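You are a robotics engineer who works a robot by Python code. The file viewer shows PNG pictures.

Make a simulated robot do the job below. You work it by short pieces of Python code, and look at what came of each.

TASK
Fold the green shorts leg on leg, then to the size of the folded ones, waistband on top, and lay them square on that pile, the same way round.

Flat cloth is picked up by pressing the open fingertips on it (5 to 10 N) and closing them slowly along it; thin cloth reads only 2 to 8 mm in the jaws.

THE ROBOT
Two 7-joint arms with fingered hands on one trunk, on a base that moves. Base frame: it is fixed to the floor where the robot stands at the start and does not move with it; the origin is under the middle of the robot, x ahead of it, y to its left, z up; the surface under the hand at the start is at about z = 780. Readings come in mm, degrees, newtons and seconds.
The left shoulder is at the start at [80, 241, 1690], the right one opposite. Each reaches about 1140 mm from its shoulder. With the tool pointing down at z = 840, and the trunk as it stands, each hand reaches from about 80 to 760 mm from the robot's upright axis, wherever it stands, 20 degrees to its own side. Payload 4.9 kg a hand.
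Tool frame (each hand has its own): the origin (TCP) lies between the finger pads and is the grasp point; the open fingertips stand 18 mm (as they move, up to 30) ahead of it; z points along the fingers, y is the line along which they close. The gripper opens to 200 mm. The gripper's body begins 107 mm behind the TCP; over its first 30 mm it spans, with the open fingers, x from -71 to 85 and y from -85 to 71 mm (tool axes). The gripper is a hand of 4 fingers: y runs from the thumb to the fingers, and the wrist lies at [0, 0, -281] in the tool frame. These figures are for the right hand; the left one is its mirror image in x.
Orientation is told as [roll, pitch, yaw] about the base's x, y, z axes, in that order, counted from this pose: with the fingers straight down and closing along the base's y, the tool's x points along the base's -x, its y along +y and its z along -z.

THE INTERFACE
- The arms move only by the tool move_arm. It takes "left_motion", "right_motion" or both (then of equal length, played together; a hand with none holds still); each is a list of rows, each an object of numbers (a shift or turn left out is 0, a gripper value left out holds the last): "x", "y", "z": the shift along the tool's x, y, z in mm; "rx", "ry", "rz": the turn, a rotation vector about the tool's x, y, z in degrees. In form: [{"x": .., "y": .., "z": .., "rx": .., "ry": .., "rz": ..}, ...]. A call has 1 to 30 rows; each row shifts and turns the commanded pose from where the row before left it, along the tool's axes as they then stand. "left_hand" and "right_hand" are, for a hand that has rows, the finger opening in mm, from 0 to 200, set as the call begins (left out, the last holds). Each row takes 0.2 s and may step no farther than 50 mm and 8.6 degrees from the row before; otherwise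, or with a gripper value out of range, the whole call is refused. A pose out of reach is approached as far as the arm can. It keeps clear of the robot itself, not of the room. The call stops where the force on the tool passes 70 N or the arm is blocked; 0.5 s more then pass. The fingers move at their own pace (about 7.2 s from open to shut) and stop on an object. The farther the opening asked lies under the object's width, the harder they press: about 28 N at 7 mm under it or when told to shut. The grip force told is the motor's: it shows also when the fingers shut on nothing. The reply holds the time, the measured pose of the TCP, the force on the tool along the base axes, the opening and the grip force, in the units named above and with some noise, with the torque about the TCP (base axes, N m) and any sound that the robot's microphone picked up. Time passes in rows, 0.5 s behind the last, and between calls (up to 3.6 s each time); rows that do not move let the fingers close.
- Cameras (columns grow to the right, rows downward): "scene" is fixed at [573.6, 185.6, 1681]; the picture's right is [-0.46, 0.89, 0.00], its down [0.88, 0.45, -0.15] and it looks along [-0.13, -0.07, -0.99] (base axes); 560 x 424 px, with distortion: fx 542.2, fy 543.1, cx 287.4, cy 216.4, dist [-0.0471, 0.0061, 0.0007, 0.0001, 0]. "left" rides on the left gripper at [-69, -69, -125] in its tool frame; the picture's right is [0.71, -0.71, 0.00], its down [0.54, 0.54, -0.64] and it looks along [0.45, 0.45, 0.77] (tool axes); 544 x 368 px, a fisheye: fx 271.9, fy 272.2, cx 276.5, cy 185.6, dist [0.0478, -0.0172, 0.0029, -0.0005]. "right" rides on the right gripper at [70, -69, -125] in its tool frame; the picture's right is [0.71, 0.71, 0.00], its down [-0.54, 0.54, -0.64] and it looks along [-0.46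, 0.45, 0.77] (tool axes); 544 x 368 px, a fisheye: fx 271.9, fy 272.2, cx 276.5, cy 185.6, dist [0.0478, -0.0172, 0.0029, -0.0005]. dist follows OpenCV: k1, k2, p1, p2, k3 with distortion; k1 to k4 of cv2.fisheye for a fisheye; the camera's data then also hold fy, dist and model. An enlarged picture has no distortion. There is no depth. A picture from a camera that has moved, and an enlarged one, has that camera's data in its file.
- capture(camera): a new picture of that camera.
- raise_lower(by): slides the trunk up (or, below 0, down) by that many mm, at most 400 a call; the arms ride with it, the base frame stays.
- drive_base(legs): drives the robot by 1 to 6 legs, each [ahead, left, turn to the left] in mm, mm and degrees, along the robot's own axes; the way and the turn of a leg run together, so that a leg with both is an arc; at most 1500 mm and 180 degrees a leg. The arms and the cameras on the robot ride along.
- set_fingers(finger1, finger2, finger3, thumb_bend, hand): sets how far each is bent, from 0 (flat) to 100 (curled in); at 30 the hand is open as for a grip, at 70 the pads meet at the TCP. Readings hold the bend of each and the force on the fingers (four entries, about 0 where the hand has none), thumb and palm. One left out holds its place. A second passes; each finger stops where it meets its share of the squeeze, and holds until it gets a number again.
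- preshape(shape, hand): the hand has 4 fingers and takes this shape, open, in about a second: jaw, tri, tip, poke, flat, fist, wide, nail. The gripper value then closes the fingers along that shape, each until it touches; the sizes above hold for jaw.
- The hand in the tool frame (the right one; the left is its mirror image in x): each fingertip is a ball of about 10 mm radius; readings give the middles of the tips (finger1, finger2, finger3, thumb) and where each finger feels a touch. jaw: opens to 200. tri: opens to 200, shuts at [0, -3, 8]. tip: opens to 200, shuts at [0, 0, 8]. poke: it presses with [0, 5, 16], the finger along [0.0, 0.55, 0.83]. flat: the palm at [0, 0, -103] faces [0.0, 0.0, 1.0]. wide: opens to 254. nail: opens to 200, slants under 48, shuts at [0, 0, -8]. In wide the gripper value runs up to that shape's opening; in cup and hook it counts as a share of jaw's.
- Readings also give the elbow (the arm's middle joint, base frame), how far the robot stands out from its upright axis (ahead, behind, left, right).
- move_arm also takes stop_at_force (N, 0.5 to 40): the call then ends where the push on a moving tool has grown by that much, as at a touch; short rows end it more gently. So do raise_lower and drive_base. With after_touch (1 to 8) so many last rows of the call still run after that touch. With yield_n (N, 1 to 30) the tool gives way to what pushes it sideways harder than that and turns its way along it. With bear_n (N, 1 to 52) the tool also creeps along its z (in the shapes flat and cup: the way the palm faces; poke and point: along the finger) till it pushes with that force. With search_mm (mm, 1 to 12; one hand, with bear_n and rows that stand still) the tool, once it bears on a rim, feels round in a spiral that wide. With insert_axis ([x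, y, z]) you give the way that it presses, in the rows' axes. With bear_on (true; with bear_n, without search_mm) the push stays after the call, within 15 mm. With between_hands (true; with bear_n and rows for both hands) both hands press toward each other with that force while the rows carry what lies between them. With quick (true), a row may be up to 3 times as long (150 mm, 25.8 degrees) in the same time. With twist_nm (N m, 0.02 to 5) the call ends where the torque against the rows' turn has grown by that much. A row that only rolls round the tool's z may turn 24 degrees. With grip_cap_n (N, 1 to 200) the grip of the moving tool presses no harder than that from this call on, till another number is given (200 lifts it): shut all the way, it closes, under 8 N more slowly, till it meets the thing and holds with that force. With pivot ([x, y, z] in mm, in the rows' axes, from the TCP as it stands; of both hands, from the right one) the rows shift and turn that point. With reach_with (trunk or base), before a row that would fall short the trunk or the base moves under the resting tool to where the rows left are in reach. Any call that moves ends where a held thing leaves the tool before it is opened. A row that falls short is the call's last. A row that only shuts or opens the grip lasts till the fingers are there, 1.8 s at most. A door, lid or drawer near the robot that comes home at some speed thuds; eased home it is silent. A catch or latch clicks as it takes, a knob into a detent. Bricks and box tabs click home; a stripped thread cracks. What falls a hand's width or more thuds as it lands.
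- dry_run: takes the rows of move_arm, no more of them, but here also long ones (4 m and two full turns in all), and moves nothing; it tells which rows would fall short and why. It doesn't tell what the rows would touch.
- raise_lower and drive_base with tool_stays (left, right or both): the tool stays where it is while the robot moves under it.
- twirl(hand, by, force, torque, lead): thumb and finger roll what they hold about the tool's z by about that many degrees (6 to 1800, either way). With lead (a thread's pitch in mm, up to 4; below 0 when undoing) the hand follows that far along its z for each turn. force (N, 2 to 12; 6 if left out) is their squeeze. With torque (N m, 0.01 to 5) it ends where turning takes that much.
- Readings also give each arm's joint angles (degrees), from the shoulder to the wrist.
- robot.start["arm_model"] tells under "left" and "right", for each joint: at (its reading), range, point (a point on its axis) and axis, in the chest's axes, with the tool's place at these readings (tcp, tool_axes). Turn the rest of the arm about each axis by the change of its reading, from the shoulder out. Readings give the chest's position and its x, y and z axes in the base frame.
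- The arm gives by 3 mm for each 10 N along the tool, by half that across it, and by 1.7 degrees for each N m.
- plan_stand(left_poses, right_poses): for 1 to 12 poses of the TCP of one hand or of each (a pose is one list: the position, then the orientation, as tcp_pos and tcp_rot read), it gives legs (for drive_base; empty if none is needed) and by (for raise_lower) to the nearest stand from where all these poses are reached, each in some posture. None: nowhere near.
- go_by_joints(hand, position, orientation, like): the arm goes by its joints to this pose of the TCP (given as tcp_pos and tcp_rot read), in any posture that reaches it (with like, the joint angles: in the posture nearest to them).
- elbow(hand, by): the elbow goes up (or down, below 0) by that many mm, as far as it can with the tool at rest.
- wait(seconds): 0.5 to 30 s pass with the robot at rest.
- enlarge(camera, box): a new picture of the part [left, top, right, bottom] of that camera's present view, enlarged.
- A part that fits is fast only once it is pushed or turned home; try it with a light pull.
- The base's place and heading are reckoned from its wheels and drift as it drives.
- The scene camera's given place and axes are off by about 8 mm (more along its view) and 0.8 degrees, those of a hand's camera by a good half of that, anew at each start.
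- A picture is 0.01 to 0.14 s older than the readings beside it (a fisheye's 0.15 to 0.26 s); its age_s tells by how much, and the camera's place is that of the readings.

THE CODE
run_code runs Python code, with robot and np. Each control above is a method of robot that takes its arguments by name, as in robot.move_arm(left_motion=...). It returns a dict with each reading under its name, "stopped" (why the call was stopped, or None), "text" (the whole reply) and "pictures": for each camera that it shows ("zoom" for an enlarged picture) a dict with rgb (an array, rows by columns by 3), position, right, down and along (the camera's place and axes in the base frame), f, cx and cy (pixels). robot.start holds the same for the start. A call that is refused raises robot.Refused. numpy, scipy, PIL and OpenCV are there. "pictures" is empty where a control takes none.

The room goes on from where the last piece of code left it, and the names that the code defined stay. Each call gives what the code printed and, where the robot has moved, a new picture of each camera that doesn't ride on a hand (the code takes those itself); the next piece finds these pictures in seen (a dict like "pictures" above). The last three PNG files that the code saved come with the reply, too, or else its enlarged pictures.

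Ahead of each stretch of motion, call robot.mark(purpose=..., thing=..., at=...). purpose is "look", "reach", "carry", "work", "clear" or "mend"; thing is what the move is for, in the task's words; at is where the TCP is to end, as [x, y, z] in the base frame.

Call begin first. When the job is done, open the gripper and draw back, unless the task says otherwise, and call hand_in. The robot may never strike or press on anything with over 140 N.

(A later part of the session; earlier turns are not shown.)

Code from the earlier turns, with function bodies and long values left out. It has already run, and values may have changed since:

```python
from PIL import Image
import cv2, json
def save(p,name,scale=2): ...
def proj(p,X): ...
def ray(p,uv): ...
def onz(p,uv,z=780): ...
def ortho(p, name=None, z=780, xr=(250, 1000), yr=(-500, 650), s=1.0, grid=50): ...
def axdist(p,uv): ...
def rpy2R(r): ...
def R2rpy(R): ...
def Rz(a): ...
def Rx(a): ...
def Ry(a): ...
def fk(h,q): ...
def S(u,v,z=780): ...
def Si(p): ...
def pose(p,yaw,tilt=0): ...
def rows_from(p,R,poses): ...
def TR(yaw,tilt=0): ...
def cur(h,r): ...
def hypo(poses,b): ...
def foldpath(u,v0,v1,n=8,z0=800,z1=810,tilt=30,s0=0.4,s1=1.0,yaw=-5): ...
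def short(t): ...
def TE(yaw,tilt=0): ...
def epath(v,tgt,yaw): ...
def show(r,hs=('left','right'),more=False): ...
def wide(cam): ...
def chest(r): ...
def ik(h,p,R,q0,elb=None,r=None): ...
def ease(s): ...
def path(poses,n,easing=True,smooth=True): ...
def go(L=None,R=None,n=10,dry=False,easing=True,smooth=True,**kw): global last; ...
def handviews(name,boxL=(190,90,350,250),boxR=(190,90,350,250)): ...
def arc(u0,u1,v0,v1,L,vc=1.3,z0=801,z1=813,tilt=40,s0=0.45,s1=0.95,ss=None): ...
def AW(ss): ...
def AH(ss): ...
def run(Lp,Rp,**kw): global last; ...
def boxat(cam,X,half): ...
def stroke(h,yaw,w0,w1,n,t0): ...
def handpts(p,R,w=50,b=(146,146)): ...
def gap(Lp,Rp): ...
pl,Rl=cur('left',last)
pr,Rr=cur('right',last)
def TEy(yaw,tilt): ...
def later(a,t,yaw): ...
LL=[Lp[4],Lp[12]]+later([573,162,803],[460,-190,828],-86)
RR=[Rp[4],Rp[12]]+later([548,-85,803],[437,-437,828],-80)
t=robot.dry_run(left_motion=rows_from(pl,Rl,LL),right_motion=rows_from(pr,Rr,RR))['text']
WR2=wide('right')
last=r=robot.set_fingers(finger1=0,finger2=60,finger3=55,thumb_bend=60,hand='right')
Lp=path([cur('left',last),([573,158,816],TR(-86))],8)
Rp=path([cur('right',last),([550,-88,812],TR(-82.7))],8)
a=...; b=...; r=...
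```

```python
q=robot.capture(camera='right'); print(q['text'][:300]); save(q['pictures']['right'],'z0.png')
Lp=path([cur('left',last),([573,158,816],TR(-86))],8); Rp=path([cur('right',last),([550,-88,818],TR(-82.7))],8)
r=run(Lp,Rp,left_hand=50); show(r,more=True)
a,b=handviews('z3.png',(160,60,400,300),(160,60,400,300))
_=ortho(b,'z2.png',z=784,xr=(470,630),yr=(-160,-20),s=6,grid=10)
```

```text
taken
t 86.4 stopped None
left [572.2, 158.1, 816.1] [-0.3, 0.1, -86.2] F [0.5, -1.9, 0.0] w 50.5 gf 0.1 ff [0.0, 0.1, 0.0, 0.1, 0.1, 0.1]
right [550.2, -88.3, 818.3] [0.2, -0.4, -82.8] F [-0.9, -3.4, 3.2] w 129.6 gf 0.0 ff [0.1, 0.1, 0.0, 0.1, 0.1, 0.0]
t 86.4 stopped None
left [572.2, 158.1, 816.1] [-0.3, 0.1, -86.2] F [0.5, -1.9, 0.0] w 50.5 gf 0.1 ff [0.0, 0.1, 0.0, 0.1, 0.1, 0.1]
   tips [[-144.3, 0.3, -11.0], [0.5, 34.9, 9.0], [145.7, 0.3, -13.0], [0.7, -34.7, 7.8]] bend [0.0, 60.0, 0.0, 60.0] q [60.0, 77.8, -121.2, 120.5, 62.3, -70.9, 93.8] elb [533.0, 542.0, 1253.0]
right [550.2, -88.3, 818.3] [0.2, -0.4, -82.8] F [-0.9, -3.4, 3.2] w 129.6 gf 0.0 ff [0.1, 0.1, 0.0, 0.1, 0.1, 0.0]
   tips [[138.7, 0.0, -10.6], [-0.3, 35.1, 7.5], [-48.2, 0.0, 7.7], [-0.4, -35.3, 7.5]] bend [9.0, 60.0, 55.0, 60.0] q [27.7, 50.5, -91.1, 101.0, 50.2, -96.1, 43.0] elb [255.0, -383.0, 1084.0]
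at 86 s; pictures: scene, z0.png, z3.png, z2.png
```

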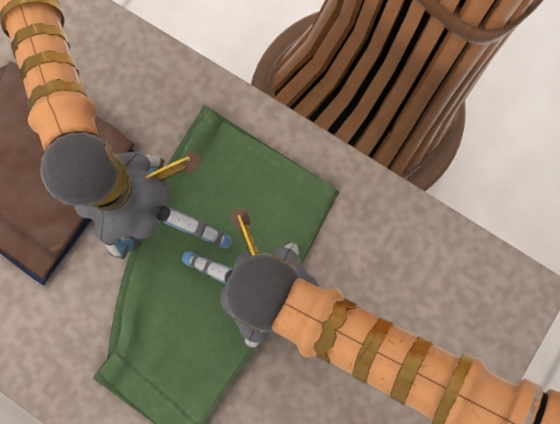

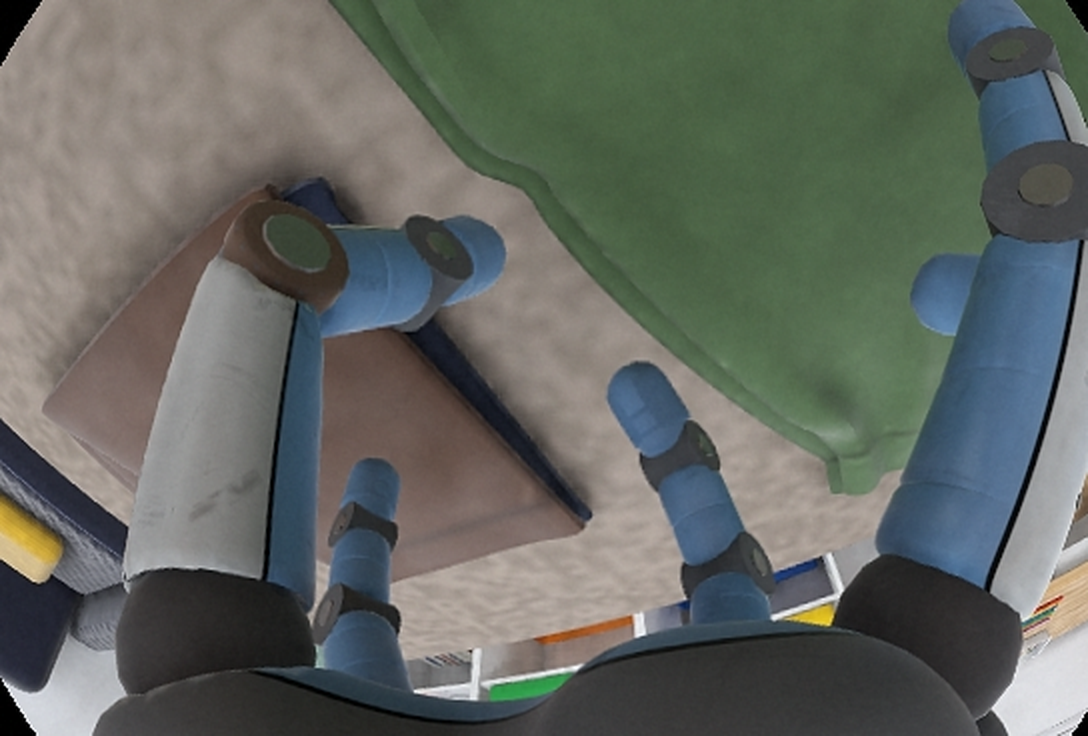

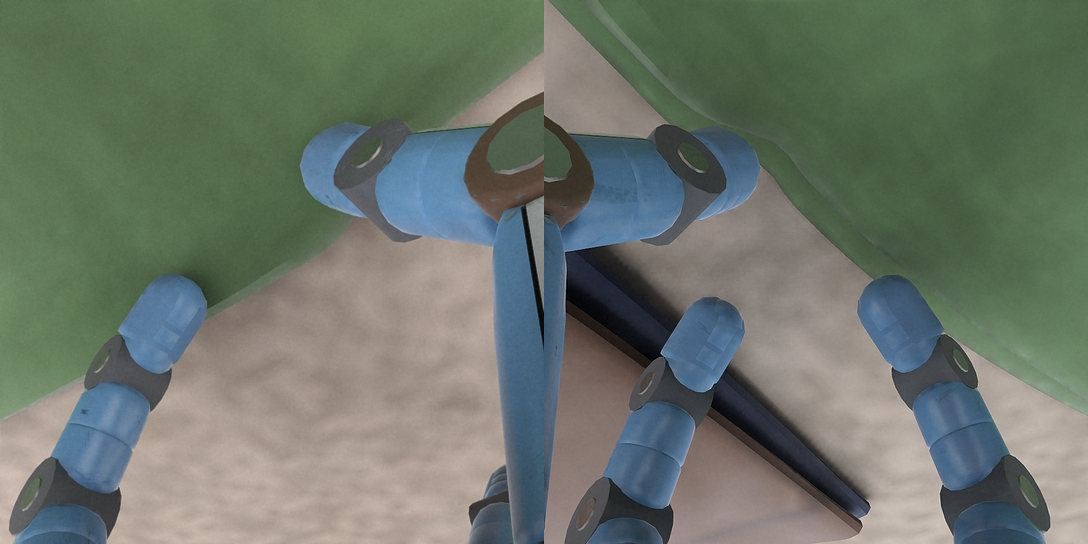

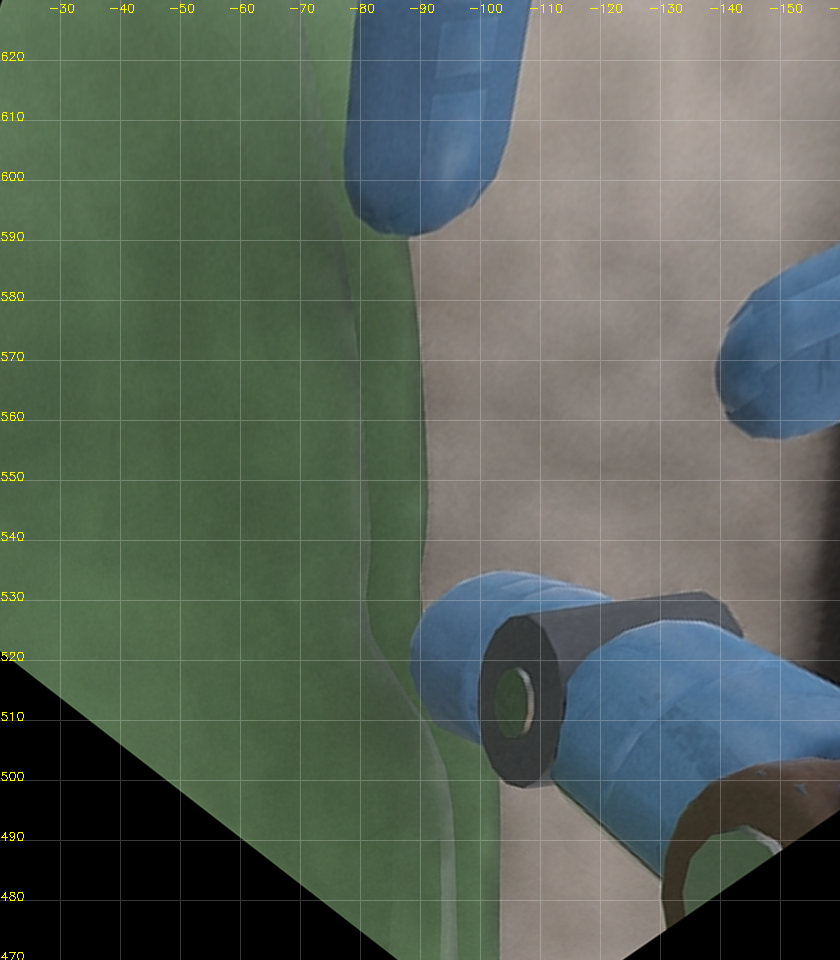

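```python
def drawtips(p,h,name,sc=2,rad=10):
    P,R=cur(h,last); im=cv2.resize(p['rgb'],None,fx=sc,fy=sc,interpolation=cv2.INTER_CUBIC)
    for t in last[h+'_fingertips']:
        c=P+R@np.array(t); d=c-p['position']; d/=np.linalg.norm(d); e1=np.cross(d,[0,0,1]); e1/=np.linalg.norm(e1); e2=np.cross(d,e1)
        pts=proj(p,np.array([c+rad*(np.cos(a)*e1+np.sin(a)*e2) for a in np.linspace(0,6.28,40)]))
        cv2.polylines(im,[((pts+0.5)*sc).astype(np.int32)],True,(255,0,0),1)
    Image.fromarray(im).save(name)
drawtips(b,'right','z1.png'); drawtips(a,'left','z2.png')
```

```text
at 86 s; pictures: z1.png, z2.png
```

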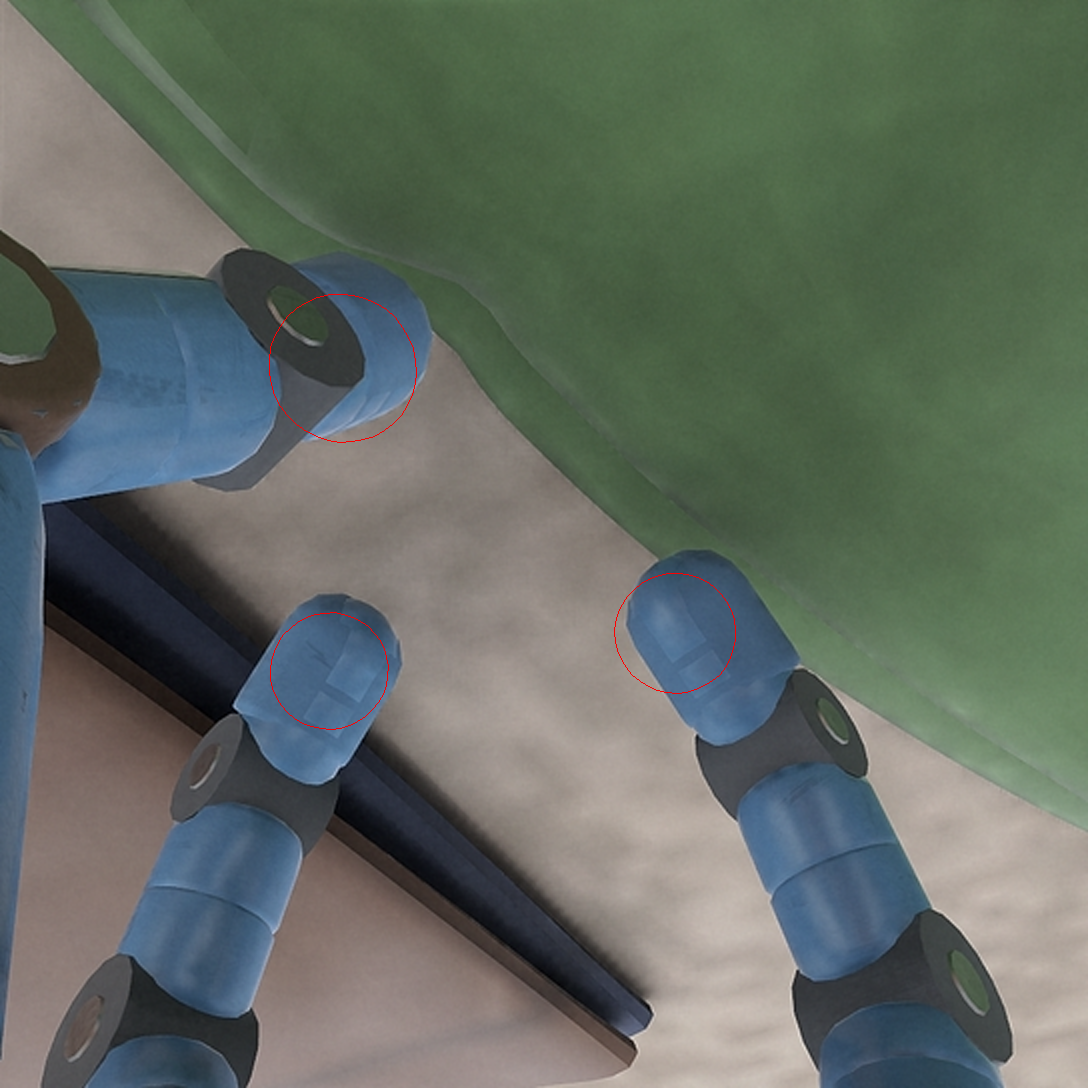

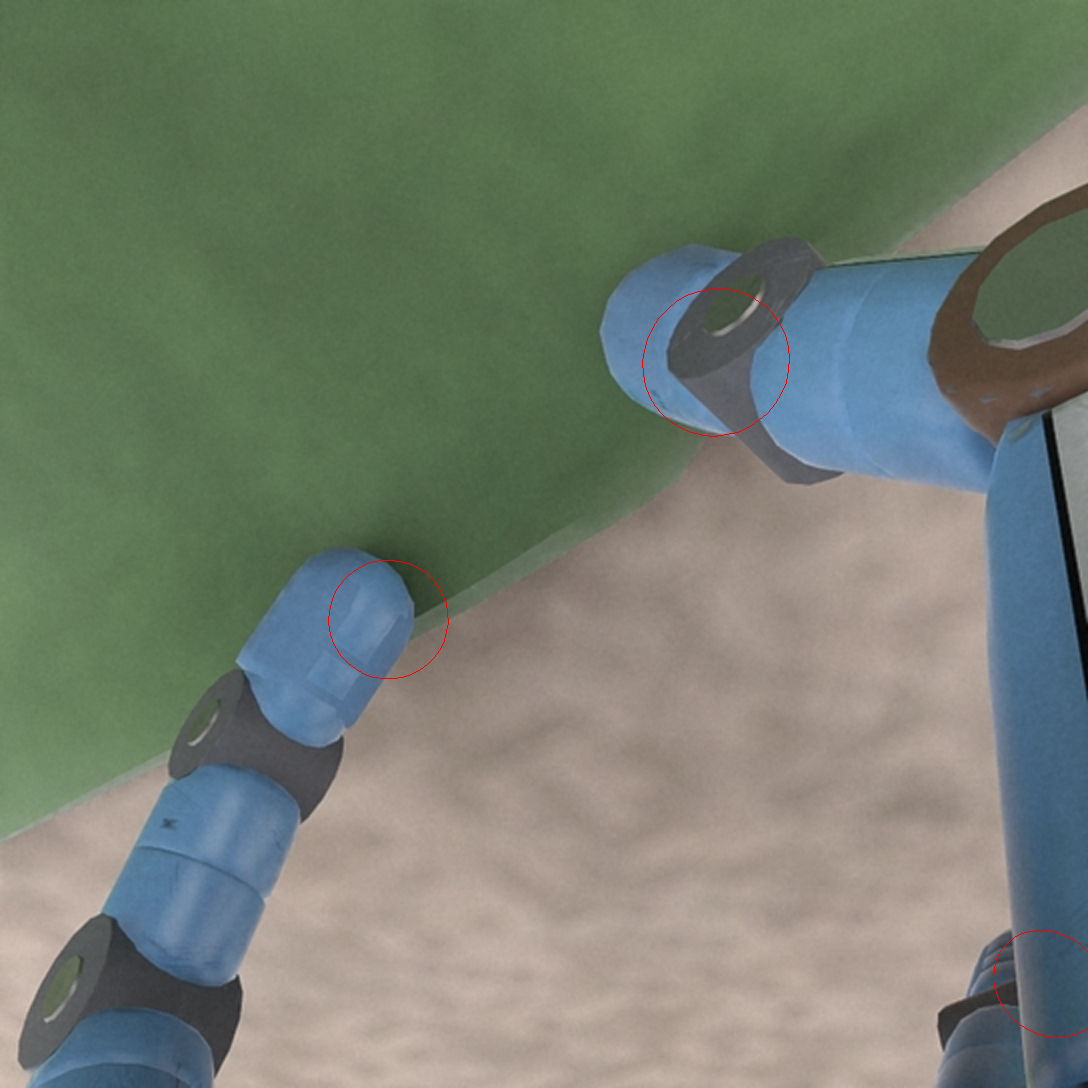

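```python
r=run(path([cur('left',last),([573,163,805],TR(-86))],4),path([cur('right',last),([551,-92,803],TR(-82.5))],4))
z=[{}]*7
last=r=robot.move_arm(left_motion=[{'z':2}]+z,right_motion=[{'z':2}]+z,bear_n=8); show(r,more=True)
a,b=handviews('z3.png',(160,60,400,300),(160,60,400,300)); save(b,'z1.png')
```

```text
t 87.8 stopped None
left [573.8, 162.3, 805.1] [0.1, 0.3, -85.8] F [1.9, -3.0, 1.9] w 49.3 gf 0.1 ff [0.0, 0.1, 0.1, 0.0, 0.0, 0.0]
right [551.5, -92.2, 802.8] [-0.1, 0.0, -82.9] F [1.3, -2.9, 1.6] w 129.6 gf 0.0 ff [0.0, 0.0, 0.0, 0.1, 0.1, 0.0]
t 89.9 stopped None
left [573.9, 162.1, 803.0] [0.3, 0.2, -85.9] F [0.9, -2.8, 9.4] w 48.1 gf 0.0 ff [0.0, 0.0, 0.0, 0.0, 0.0, 0.0]
   tips [[-143.5, 0.2, -12.2], [0.1, 33.9, 7.9], [145.7, 0.3, -13.0], [0.1, -33.5, 8.1]] bend [0.0, 60.0, 0.0, 60.0] q [60.3, 76.7, -122.3, 119.5, 60.6, -70.4, 93.7] elb [529.0, 542.0, 1245.0]
right [551.6, -92.3, 800.0] [-0.1, 0.0, -82.8] F [-0.5, -2.5, 7.7] w 129.6 gf 0.1 ff [0.0, 0.0, 0.0, 0.0, 0.0, 0.0]
   tips [[138.7, 0.0, -10.6], [-0.3, 35.1, 7.5], [-48.2, 0.0, 7.7], [-0.4, -35.3, 7.5]] bend [9.0, 60.0, 55.0, 60.0] q [28.0, 49.5, -91.6, 98.8, 49.6, -94.4, 41.2] elb [250.0, -380.0, 1078.0]
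at 90 s; pictures: scene, z3.png, z1.png
```

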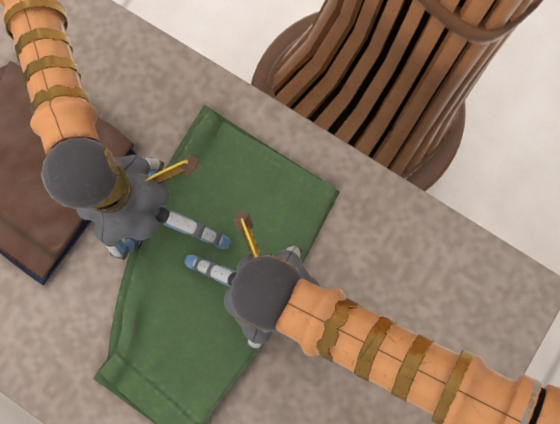

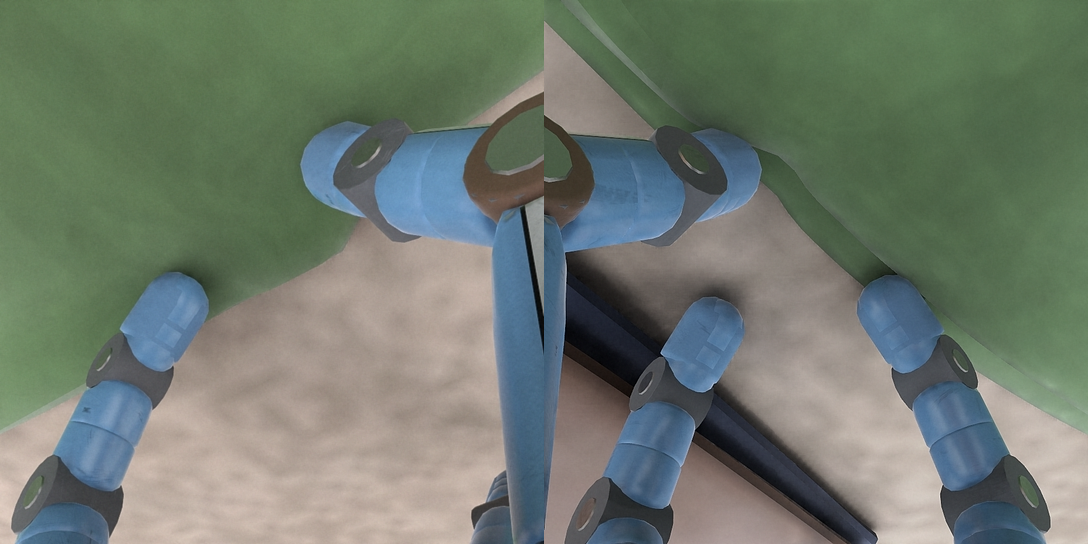

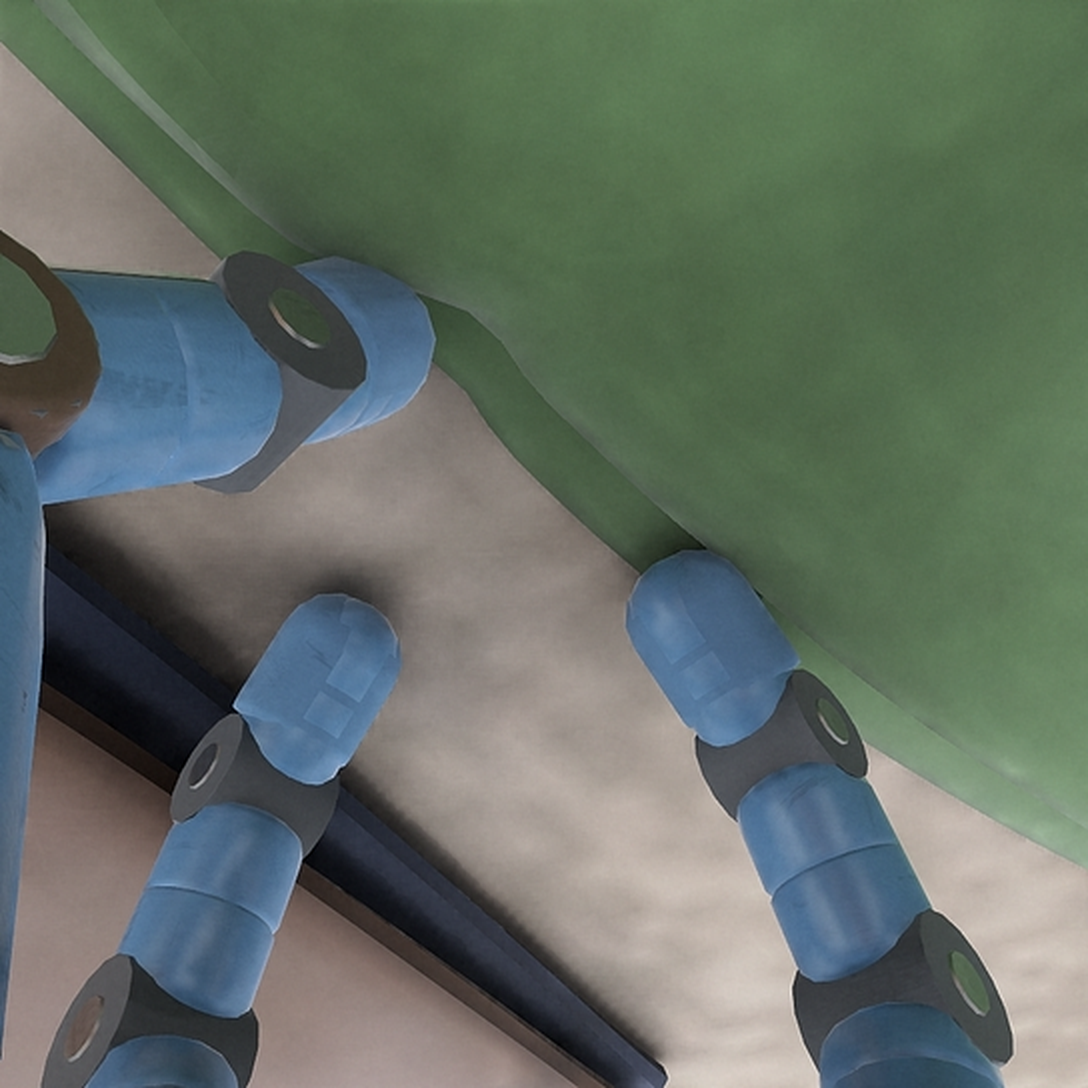

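```python
robot.mark(purpose='work',thing='green shorts: pinch up the cross-fold line through both legs',at=[551.6,-92.3,800])
last=r=robot.set_fingers(finger2=67,thumb_bend=67,hand='right'); show(r,hs=['right'],more=True)
last=r=robot.move_arm(left_motion=[{}]*8,bear_n=8,left_hand=15); show(r,more=True)
a,b=handviews('z3.png',(160,60,400,300),(160,60,400,300)); save(b,'z1.png')
sc=robot.enlarge(camera='scene',box=[60,70,400,424])['pictures']['zoom']; _=ortho(sc,'z2.png',z=787,xr=(300,900),yr=(-250,250),s=1.6)
```

```text
t 91.1 stopped None
right [551.5, -91.9, 800.7] [0.1, 0.3, -82.7] F [0.2, -1.7, 6.5] w 126.4 gf 0.0 ff [0.0, 0.0, 0.0, 0.0, 0.0, 0.0]
   tips [[138.7, 0.0, -10.6], [0.9, 18.7, 9.6], [-48.2, 0.0, 7.7], [0.1, -17.0, 8.2]] bend [9.0, 66.0, 55.0, 67.0] q [28.2, 49.4, -91.7, 99.0, 49.6, -94.2, 41.1] elb [249.0, -381.0, 1077.0]
t 94.7 stopped None
left [574.0, 162.5, 800.1] [0.2, 0.0, -86.0] F [0.1, -1.2, 8.5] w 17.7 gf 12.1 ff [0.0, 0.0, 0.1, 0.0, 0.0, 0.1]
   tips [[-117.1, -0.6, 5.9], [-0.6, 11.1, 3.2], [114.1, 0.6, 5.5], [0.3, -11.6, 4.4]] bend [25.0, 71.0, 26.0, 67.0] q [60.5, 76.5, -122.5, 119.2, 60.4, -70.0, 93.4] elb [528.0, 543.0, 1243.0]
right [551.4, -91.8, 800.3] [-0.1, 0.3, -82.7] F [-0.5, -2.2, 6.2] w 126.4 gf 0.1 ff [0.0, 0.0, 0.0, 0.1, 0.0, 0.0]
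   tips [[138.7, 0.0, -10.6], [-0.2, 18.1, 9.4], [-48.2, 0.0, 7.7], [0.1, -17.0, 8.2]] bend [9.0, 67.0, 55.0, 67.0] q [28.2, 49.4, -91.6, 98.9, 49.7, -94.3, 41.0] elb [250.0, -381.0, 1077.0]
at 95 s; pictures: scene, z3.png, z1.png, z2.png
```

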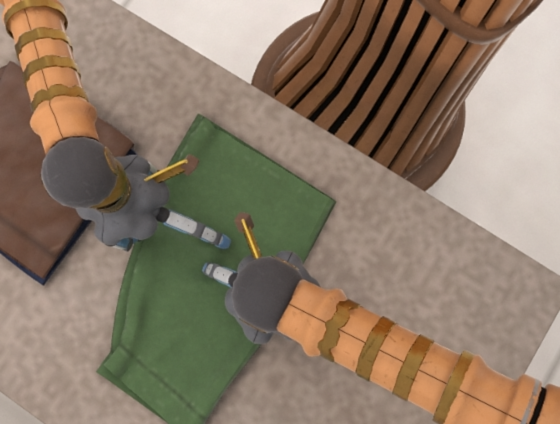

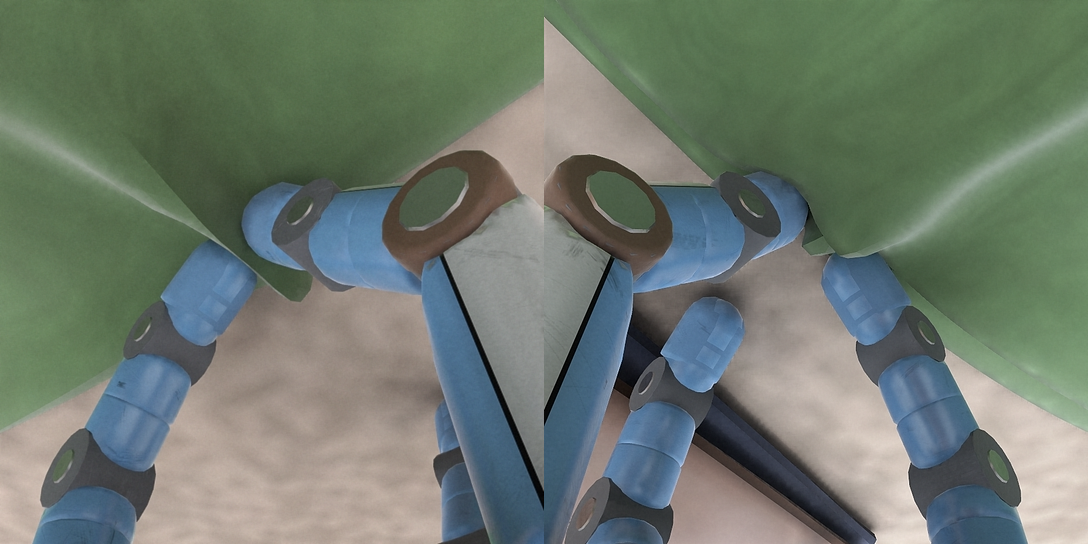

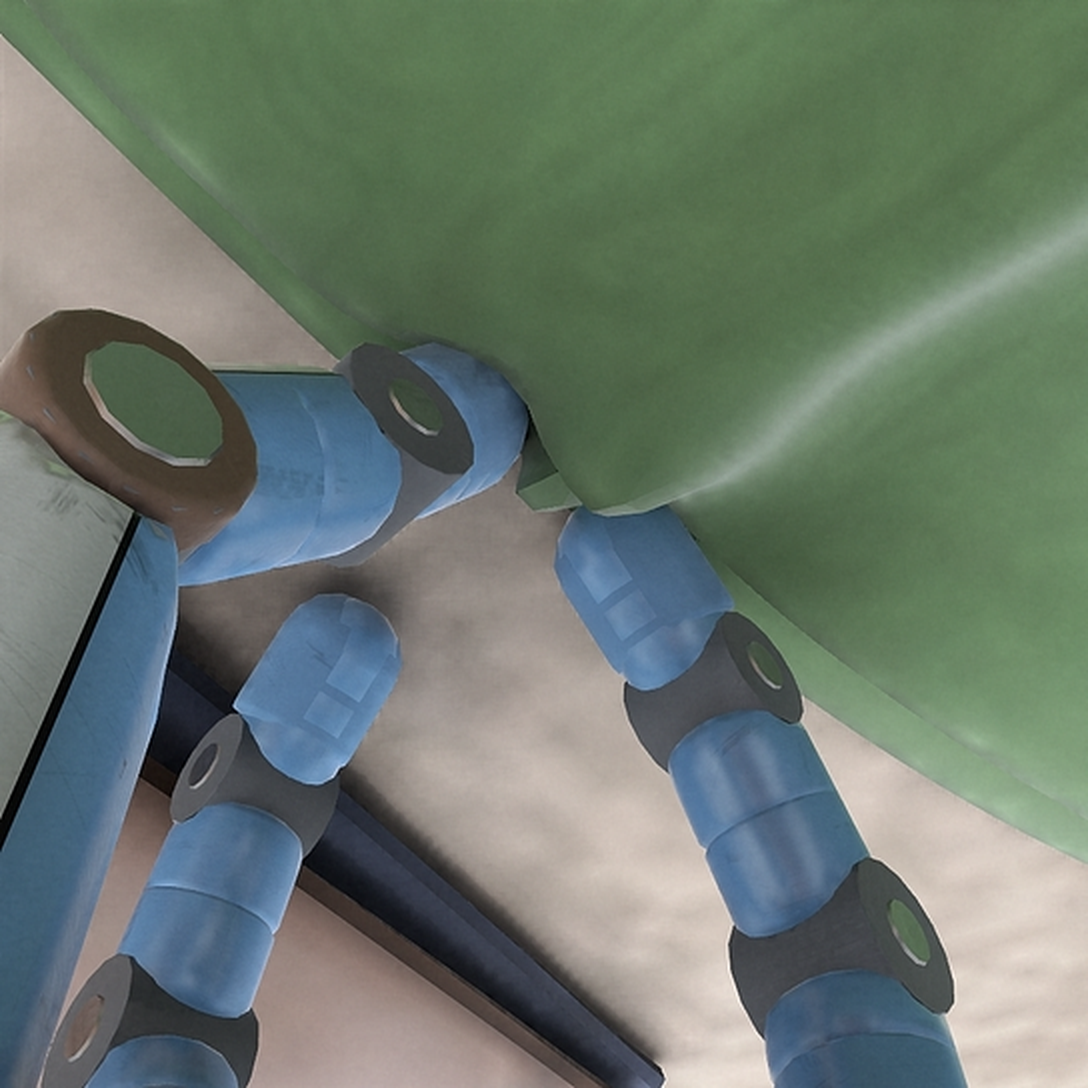

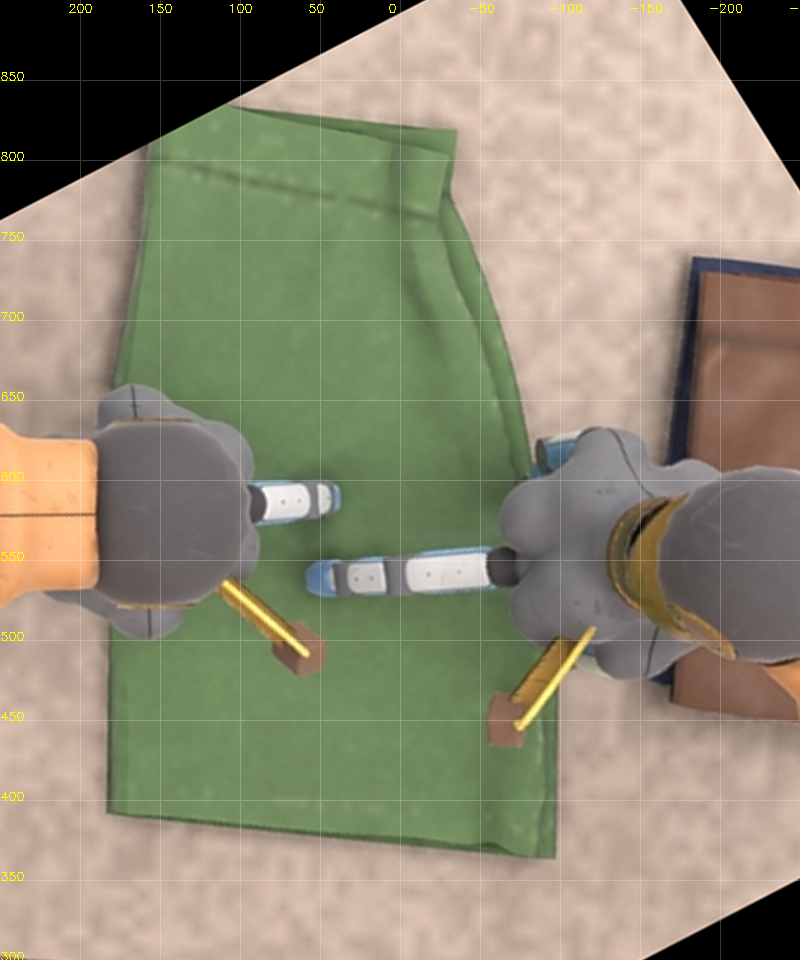

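```python
a=boxat('left',[574,165,795],55); save(a,'z1.png',2)
c=wide('right'); save(c,'z2.png',2)
```

```text
at 95 s; pictures: z1.png, z2.png
```

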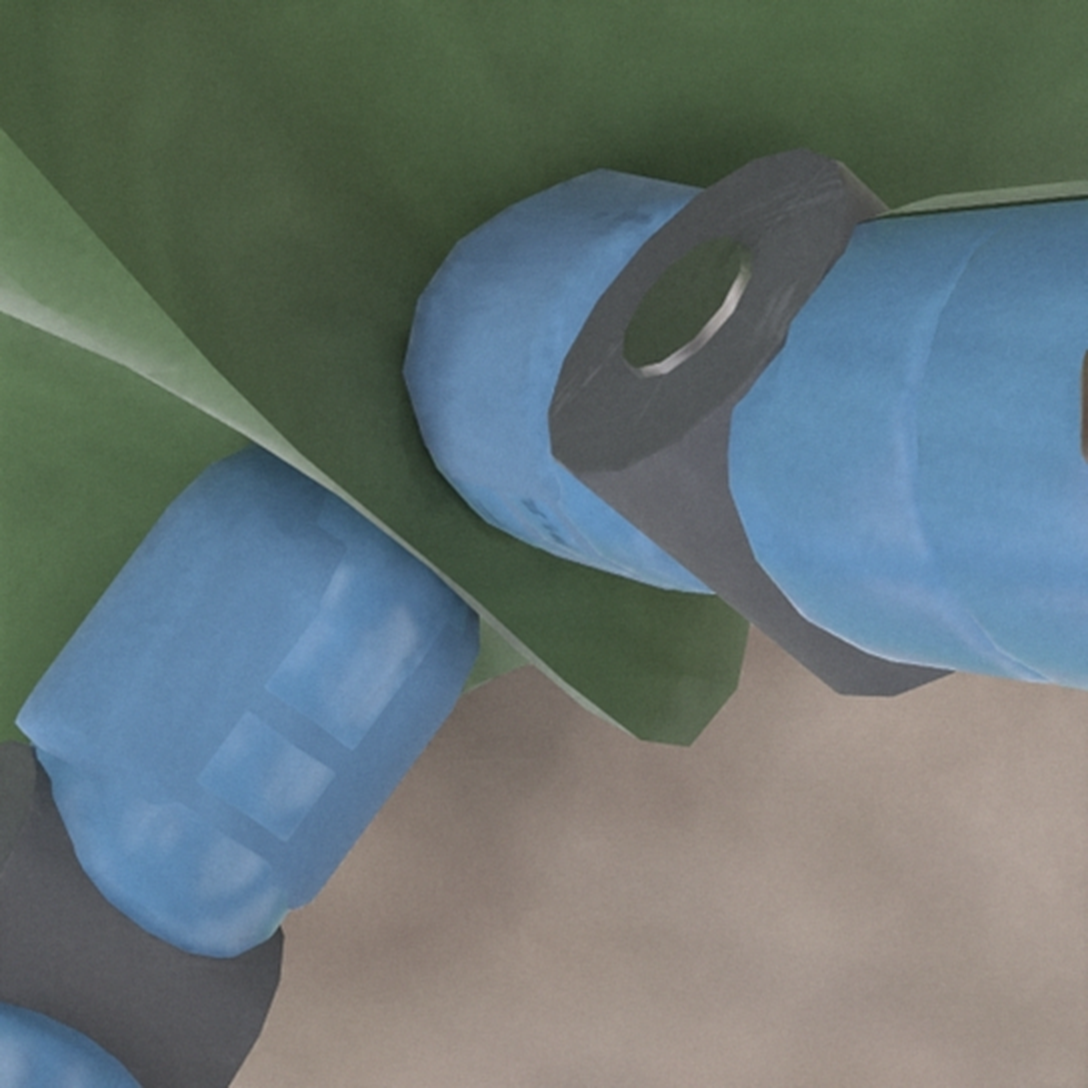

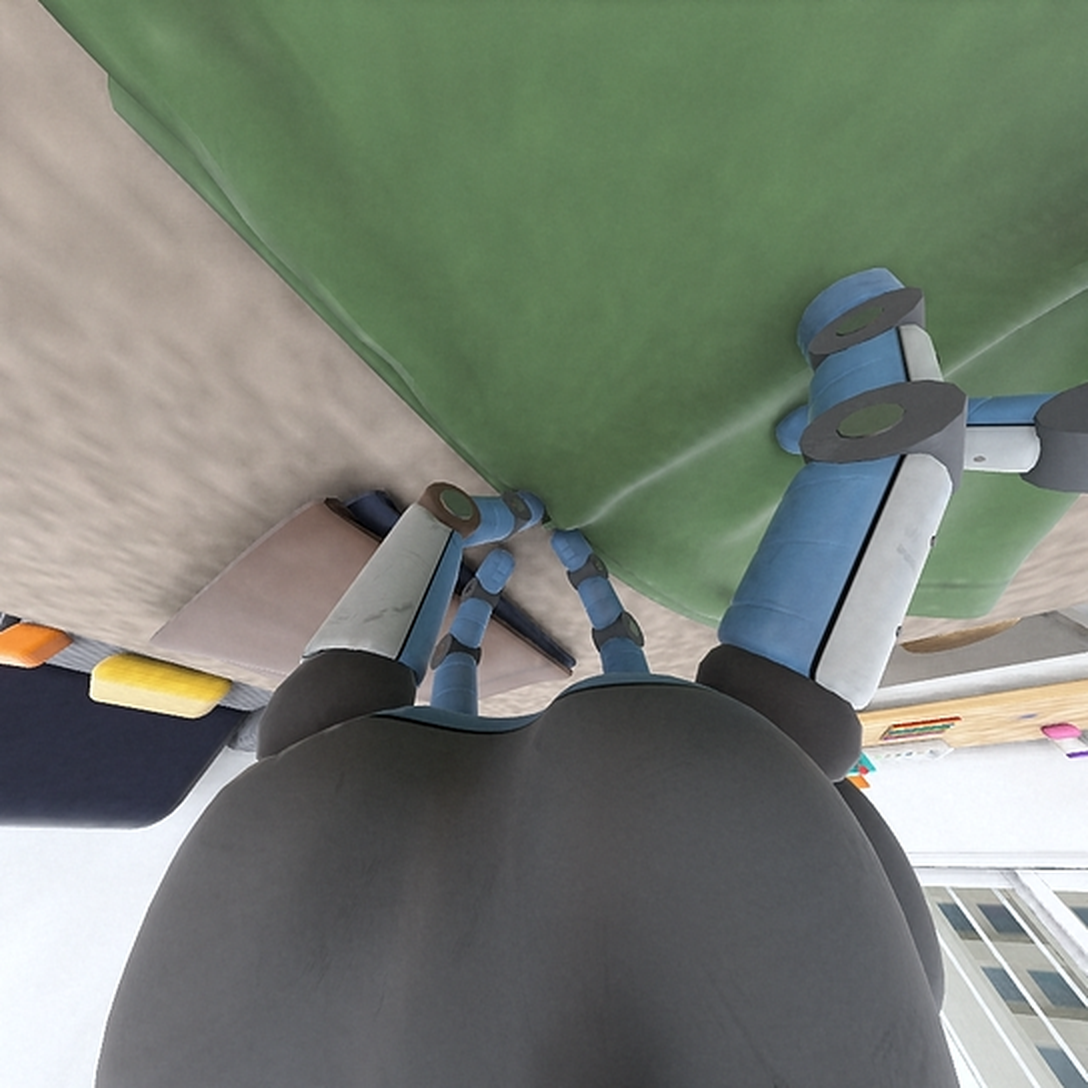

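```python
pr,Rr=cur('right',last)
robot.mark(purpose='reach',thing='green shorts: ridge of the cross fold, through both legs',at=[553.5,-68,803])
r=run(None,path([(pr,Rr),(pr+[0,1,15],TR(-82.7)),([553,-80,823],TR(-82.7)),([553.5,-68,821],TR(-82.7))],6))
last=r=robot.set_fingers(finger2=63.5,thumb_bend=63.5,hand='right')
r=run(None,path([cur('right',last),([553.5,-68,804],TR(-82.7))],4))
last=r=robot.move_arm(right_motion=[{'z':2}]+[{}]*6,bear_n=8); show(r,hs=['right'],more=True)
a,b=handviews('z3.png',(160,60,400,300),(160,60,400,300))
```

```text
t 96.4 stopped stopped in row 5 (right hand): the held thing left the tool; the commanded pose is now the measured one
left [574.5, 162.5, 801.9] [0.2, 0.2, -86.0] F [0.5, -2.0, 2.2] w 14.2 gf 5.0 ff [0.0, 0.0, 0.0, 0.1, 0.0, 0.0]
right [553.5, -78.5, 820.0] [0.1, -0.3, -82.8] F [1.0, -3.2, 1.8] w 126.4 gf 0.0 ff [0.0, 0.1, 0.0, 0.1, 0.1, 0.0]
stopped in row 5 (right hand): the held thing left the tool; the commanded pose is now the measured one
t 98.9 stopped None
left [574.5, 162.6, 801.7] [0.2, 0.2, -85.9] F [0.8, -1.8, 2.3] w 15.1 gf 0.0 ff [0.0, 0.1, 0.1, 0.0, 0.0, 0.0]
right [553.4, -67.9, 804.8] [0.1, -0.3, -82.8] F [0.0, -2.5, 3.9] w 127.9 gf 0.1 ff [0.0, 0.1, 0.0, 0.0, 0.0, 0.1]
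t 100.5 stopped None
right [554.1, -67.9, 801.8] [0.2, -0.2, -82.7] F [-0.7, -2.6, 8.1] w 127.9 gf 0.2 ff [0.0, 0.0, 0.0, 0.1, 0.0, 0.0]
   tips [[138.7, 0.0, -10.6], [-1.1, 26.3, 8.2], [-48.2, 0.0, 7.7], [0.0, -26.4, 8.5]] bend [9.0, 64.0, 55.0, 63.0] q [25.0, 48.9, -90.4, 98.3, 48.7, -95.0, 43.0] elb [261.0, -365.0, 1075.0]
at 101 s; pictures: scene, z3.png
```

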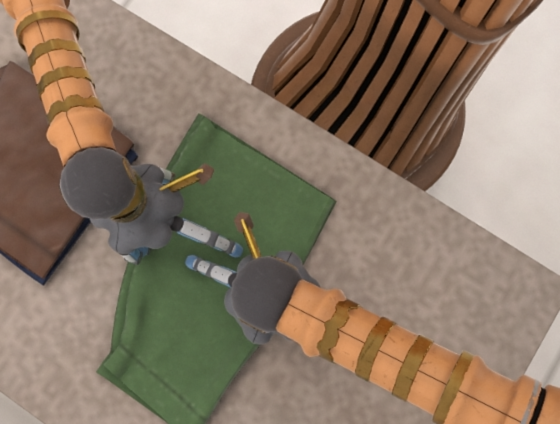

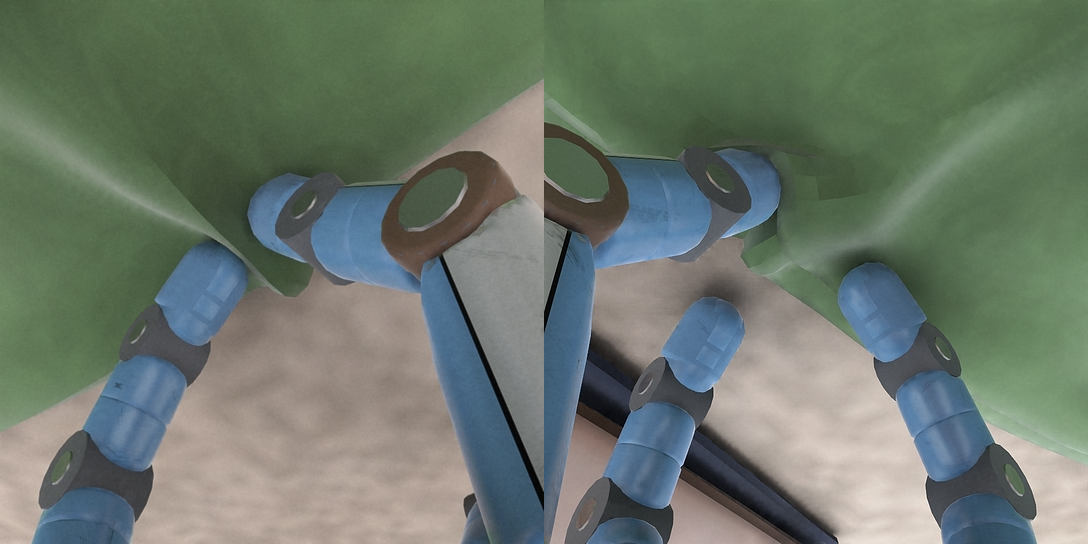

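```python
robot.mark(purpose='work',thing='green shorts: pinch the cross-fold line',at=[554,-68,802])
last=r=robot.set_fingers(finger2=72,thumb_bend=72,hand='right'); show(r,hs=['right'],more=True)
last=r=robot.move_arm(left_motion=[{'z':0.5}]+[{}]*4,left_hand=0); show(r,more=True)
a,b=handviews('z3.png',(160,60,400,300),(160,60,400,300))
b=boxat('right',[554,-72,795],60); save(b,'z1.png',2)
```

```text
t 101.8 stopped None
right [555.5, -67.3, 803.2] [0.6, -0.1, -82.7] F [2.3, -0.4, 8.4] w 125.6 gf 0.0 ff [0.0, 0.0, 0.0, 0.1, 0.1, 0.0]
   tips [[138.7, 0.0, -10.6], [-0.2, 14.5, 8.9], [-48.2, 0.0, 7.7], [0.6, -9.6, 7.6]] bend [9.0, 67.0, 55.0, 70.0] q [25.1, 48.9, -90.4, 98.6, 48.5, -94.8, 43.0] elb [260.0, -365.0, 1075.0]
t 103.9 stopped None
left [574.5, 162.5, 800.8] [0.2, 0.1, -86.0] F [0.4, -2.3, 2.0] w 14.2 gf 28.2 ff [0.0, 0.0, 0.1, 0.0, 0.0, 0.0]
   tips [[-117.8, 0.4, 4.8], [0.5, 10.8, 4.9], [119.4, 0.0, 4.7], [-0.4, -11.0, 5.2]] bend [25.0, 71.0, 24.0, 67.0] q [60.4, 76.5, -122.3, 119.3, 60.4, -70.3, 93.5] elb [528.0, 543.0, 1243.0]
right [555.0, -67.3, 803.2] [0.4, 0.1, -82.8] F [2.3, -2.2, 9.0] w 125.6 gf 0.1 ff [0.1, 0.0, 0.0, 0.0, 0.0, 0.0]
   tips [[138.7, 0.0, -10.6], [-0.7, 14.3, 8.8], [-48.2, 0.0, 7.7], [-0.3, -10.2, 8.2]] bend [9.0, 68.0, 55.0, 70.0] q [25.1, 48.9, -90.3, 98.5, 48.8, -94.8, 42.9] elb [260.0, -365.0, 1074.0]
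at 104 s; pictures: scene, z3.png, z1.png
```

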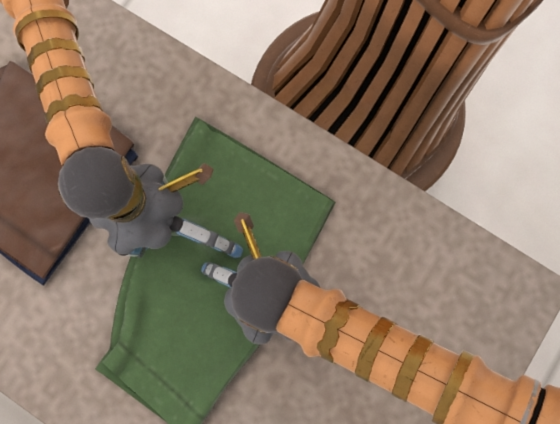

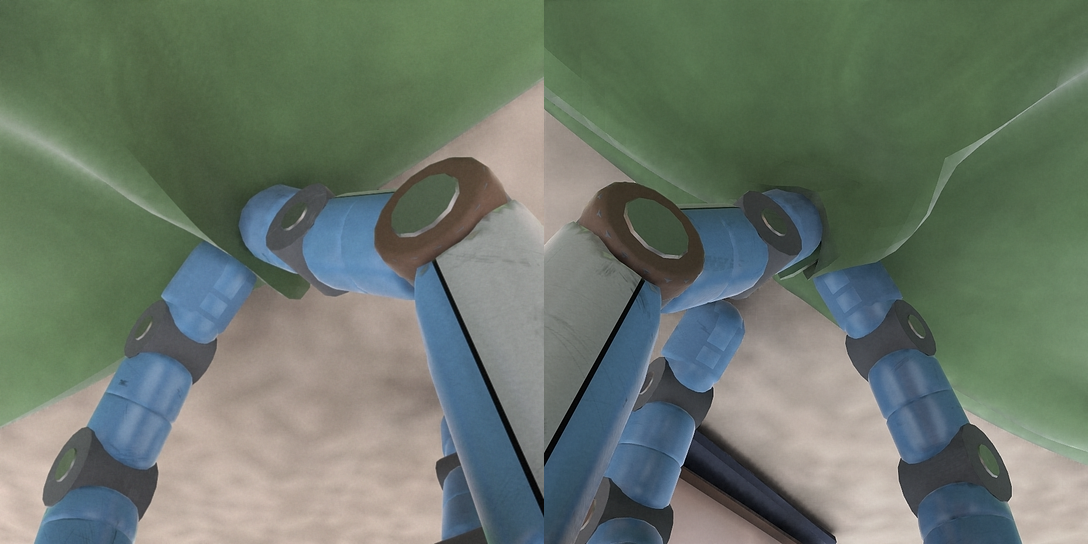

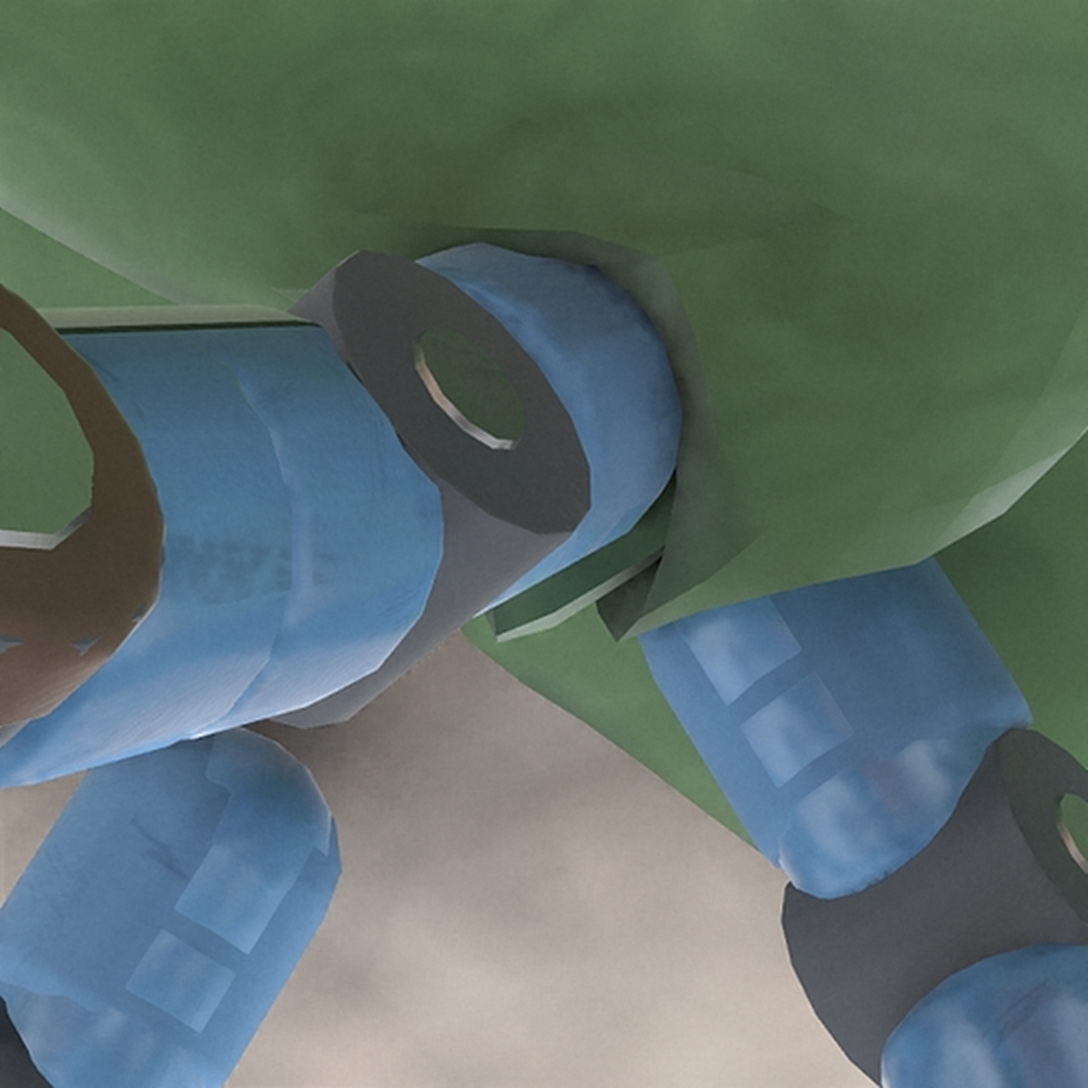

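```python
robot.mark(purpose='work',thing='green shorts: lift at the cross-fold line so they double over',at=[555,-68,1095])
pl,Rl=cur('left',last); pr,Rr=cur('right',last)
r=run(path([(pl,Rl),(pl+[0,0.5,95],TR(-86))],9),path([(pr,Rr),(pr+[0,-0.5,93+2],TR(-82.7))],9)); show(r,more=True)
a,b=handviews('z3.png',(130,30,420,320),(130,30,420,320))
sc=robot.enlarge(camera='scene',box=[60,70,400,424])['pictures']['zoom']; _=ortho(sc,'z2.png',z=787,xr=(300,900),yr=(-250,250),s=1.6)
b=boxat('right',np.array(last['right_tcp_pos'])+[0,0,-10],70); save(b,'z1.png',2)
```

```text
t 106.1 stopped None
left [573.9, 162.8, 894.8] [-0.2, -0.1, -85.9] F [0.7, -1.9, -1.6] w 14.2 gf 28.6 ff [0.0, 0.0, 0.0, 0.0, 0.0, 0.0]
right [554.6, -67.9, 894.0] [-0.5, -0.1, -82.8] F [0.4, -0.9, 0.1] w 125.6 gf 0.1 ff [0.0, 0.0, 0.0, 0.0, 0.0, 0.1]
t 106.1 stopped None
left [573.9, 162.8, 894.8] [-0.2, -0.1, -85.9] F [0.7, -1.9, -1.6] w 14.2 gf 28.6 ff [0.0, 0.0, 0.0, 0.0, 0.0, 0.0]
   tips [[-116.1, 0.4, 5.7], [0.5, 10.8, 4.9], [118.6, -0.2, 5.3], [-0.4, -11.0, 5.2]] bend [26.0, 71.0, 24.0, 67.0] q [62.0, 83.3, -114.5, 126.7, 69.3, -74.8, 94.4] elb [533.0, 559.0, 1300.0]
right [554.6, -67.9, 894.0] [-0.5, -0.1, -82.8] F [0.4, -0.9, 0.1] w 125.6 gf 0.1 ff [0.0, 0.0, 0.0, 0.0, 0.0, 0.1]
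   tips [[138.7, 0.0, -10.6], [-0.7, 14.3, 8.8], [-48.2, 0.0, 7.7], [-0.3, -10.2, 8.2]] bend [9.0, 68.0, 55.0, 70.0] q [23.7, 56.4, -86.9, 104.7, 57.8, -100.9, 48.4] elb [291.0, -385.0, 1123.0]
at 106 s; pictures: scene, z3.png, z2.png, z1.png
```

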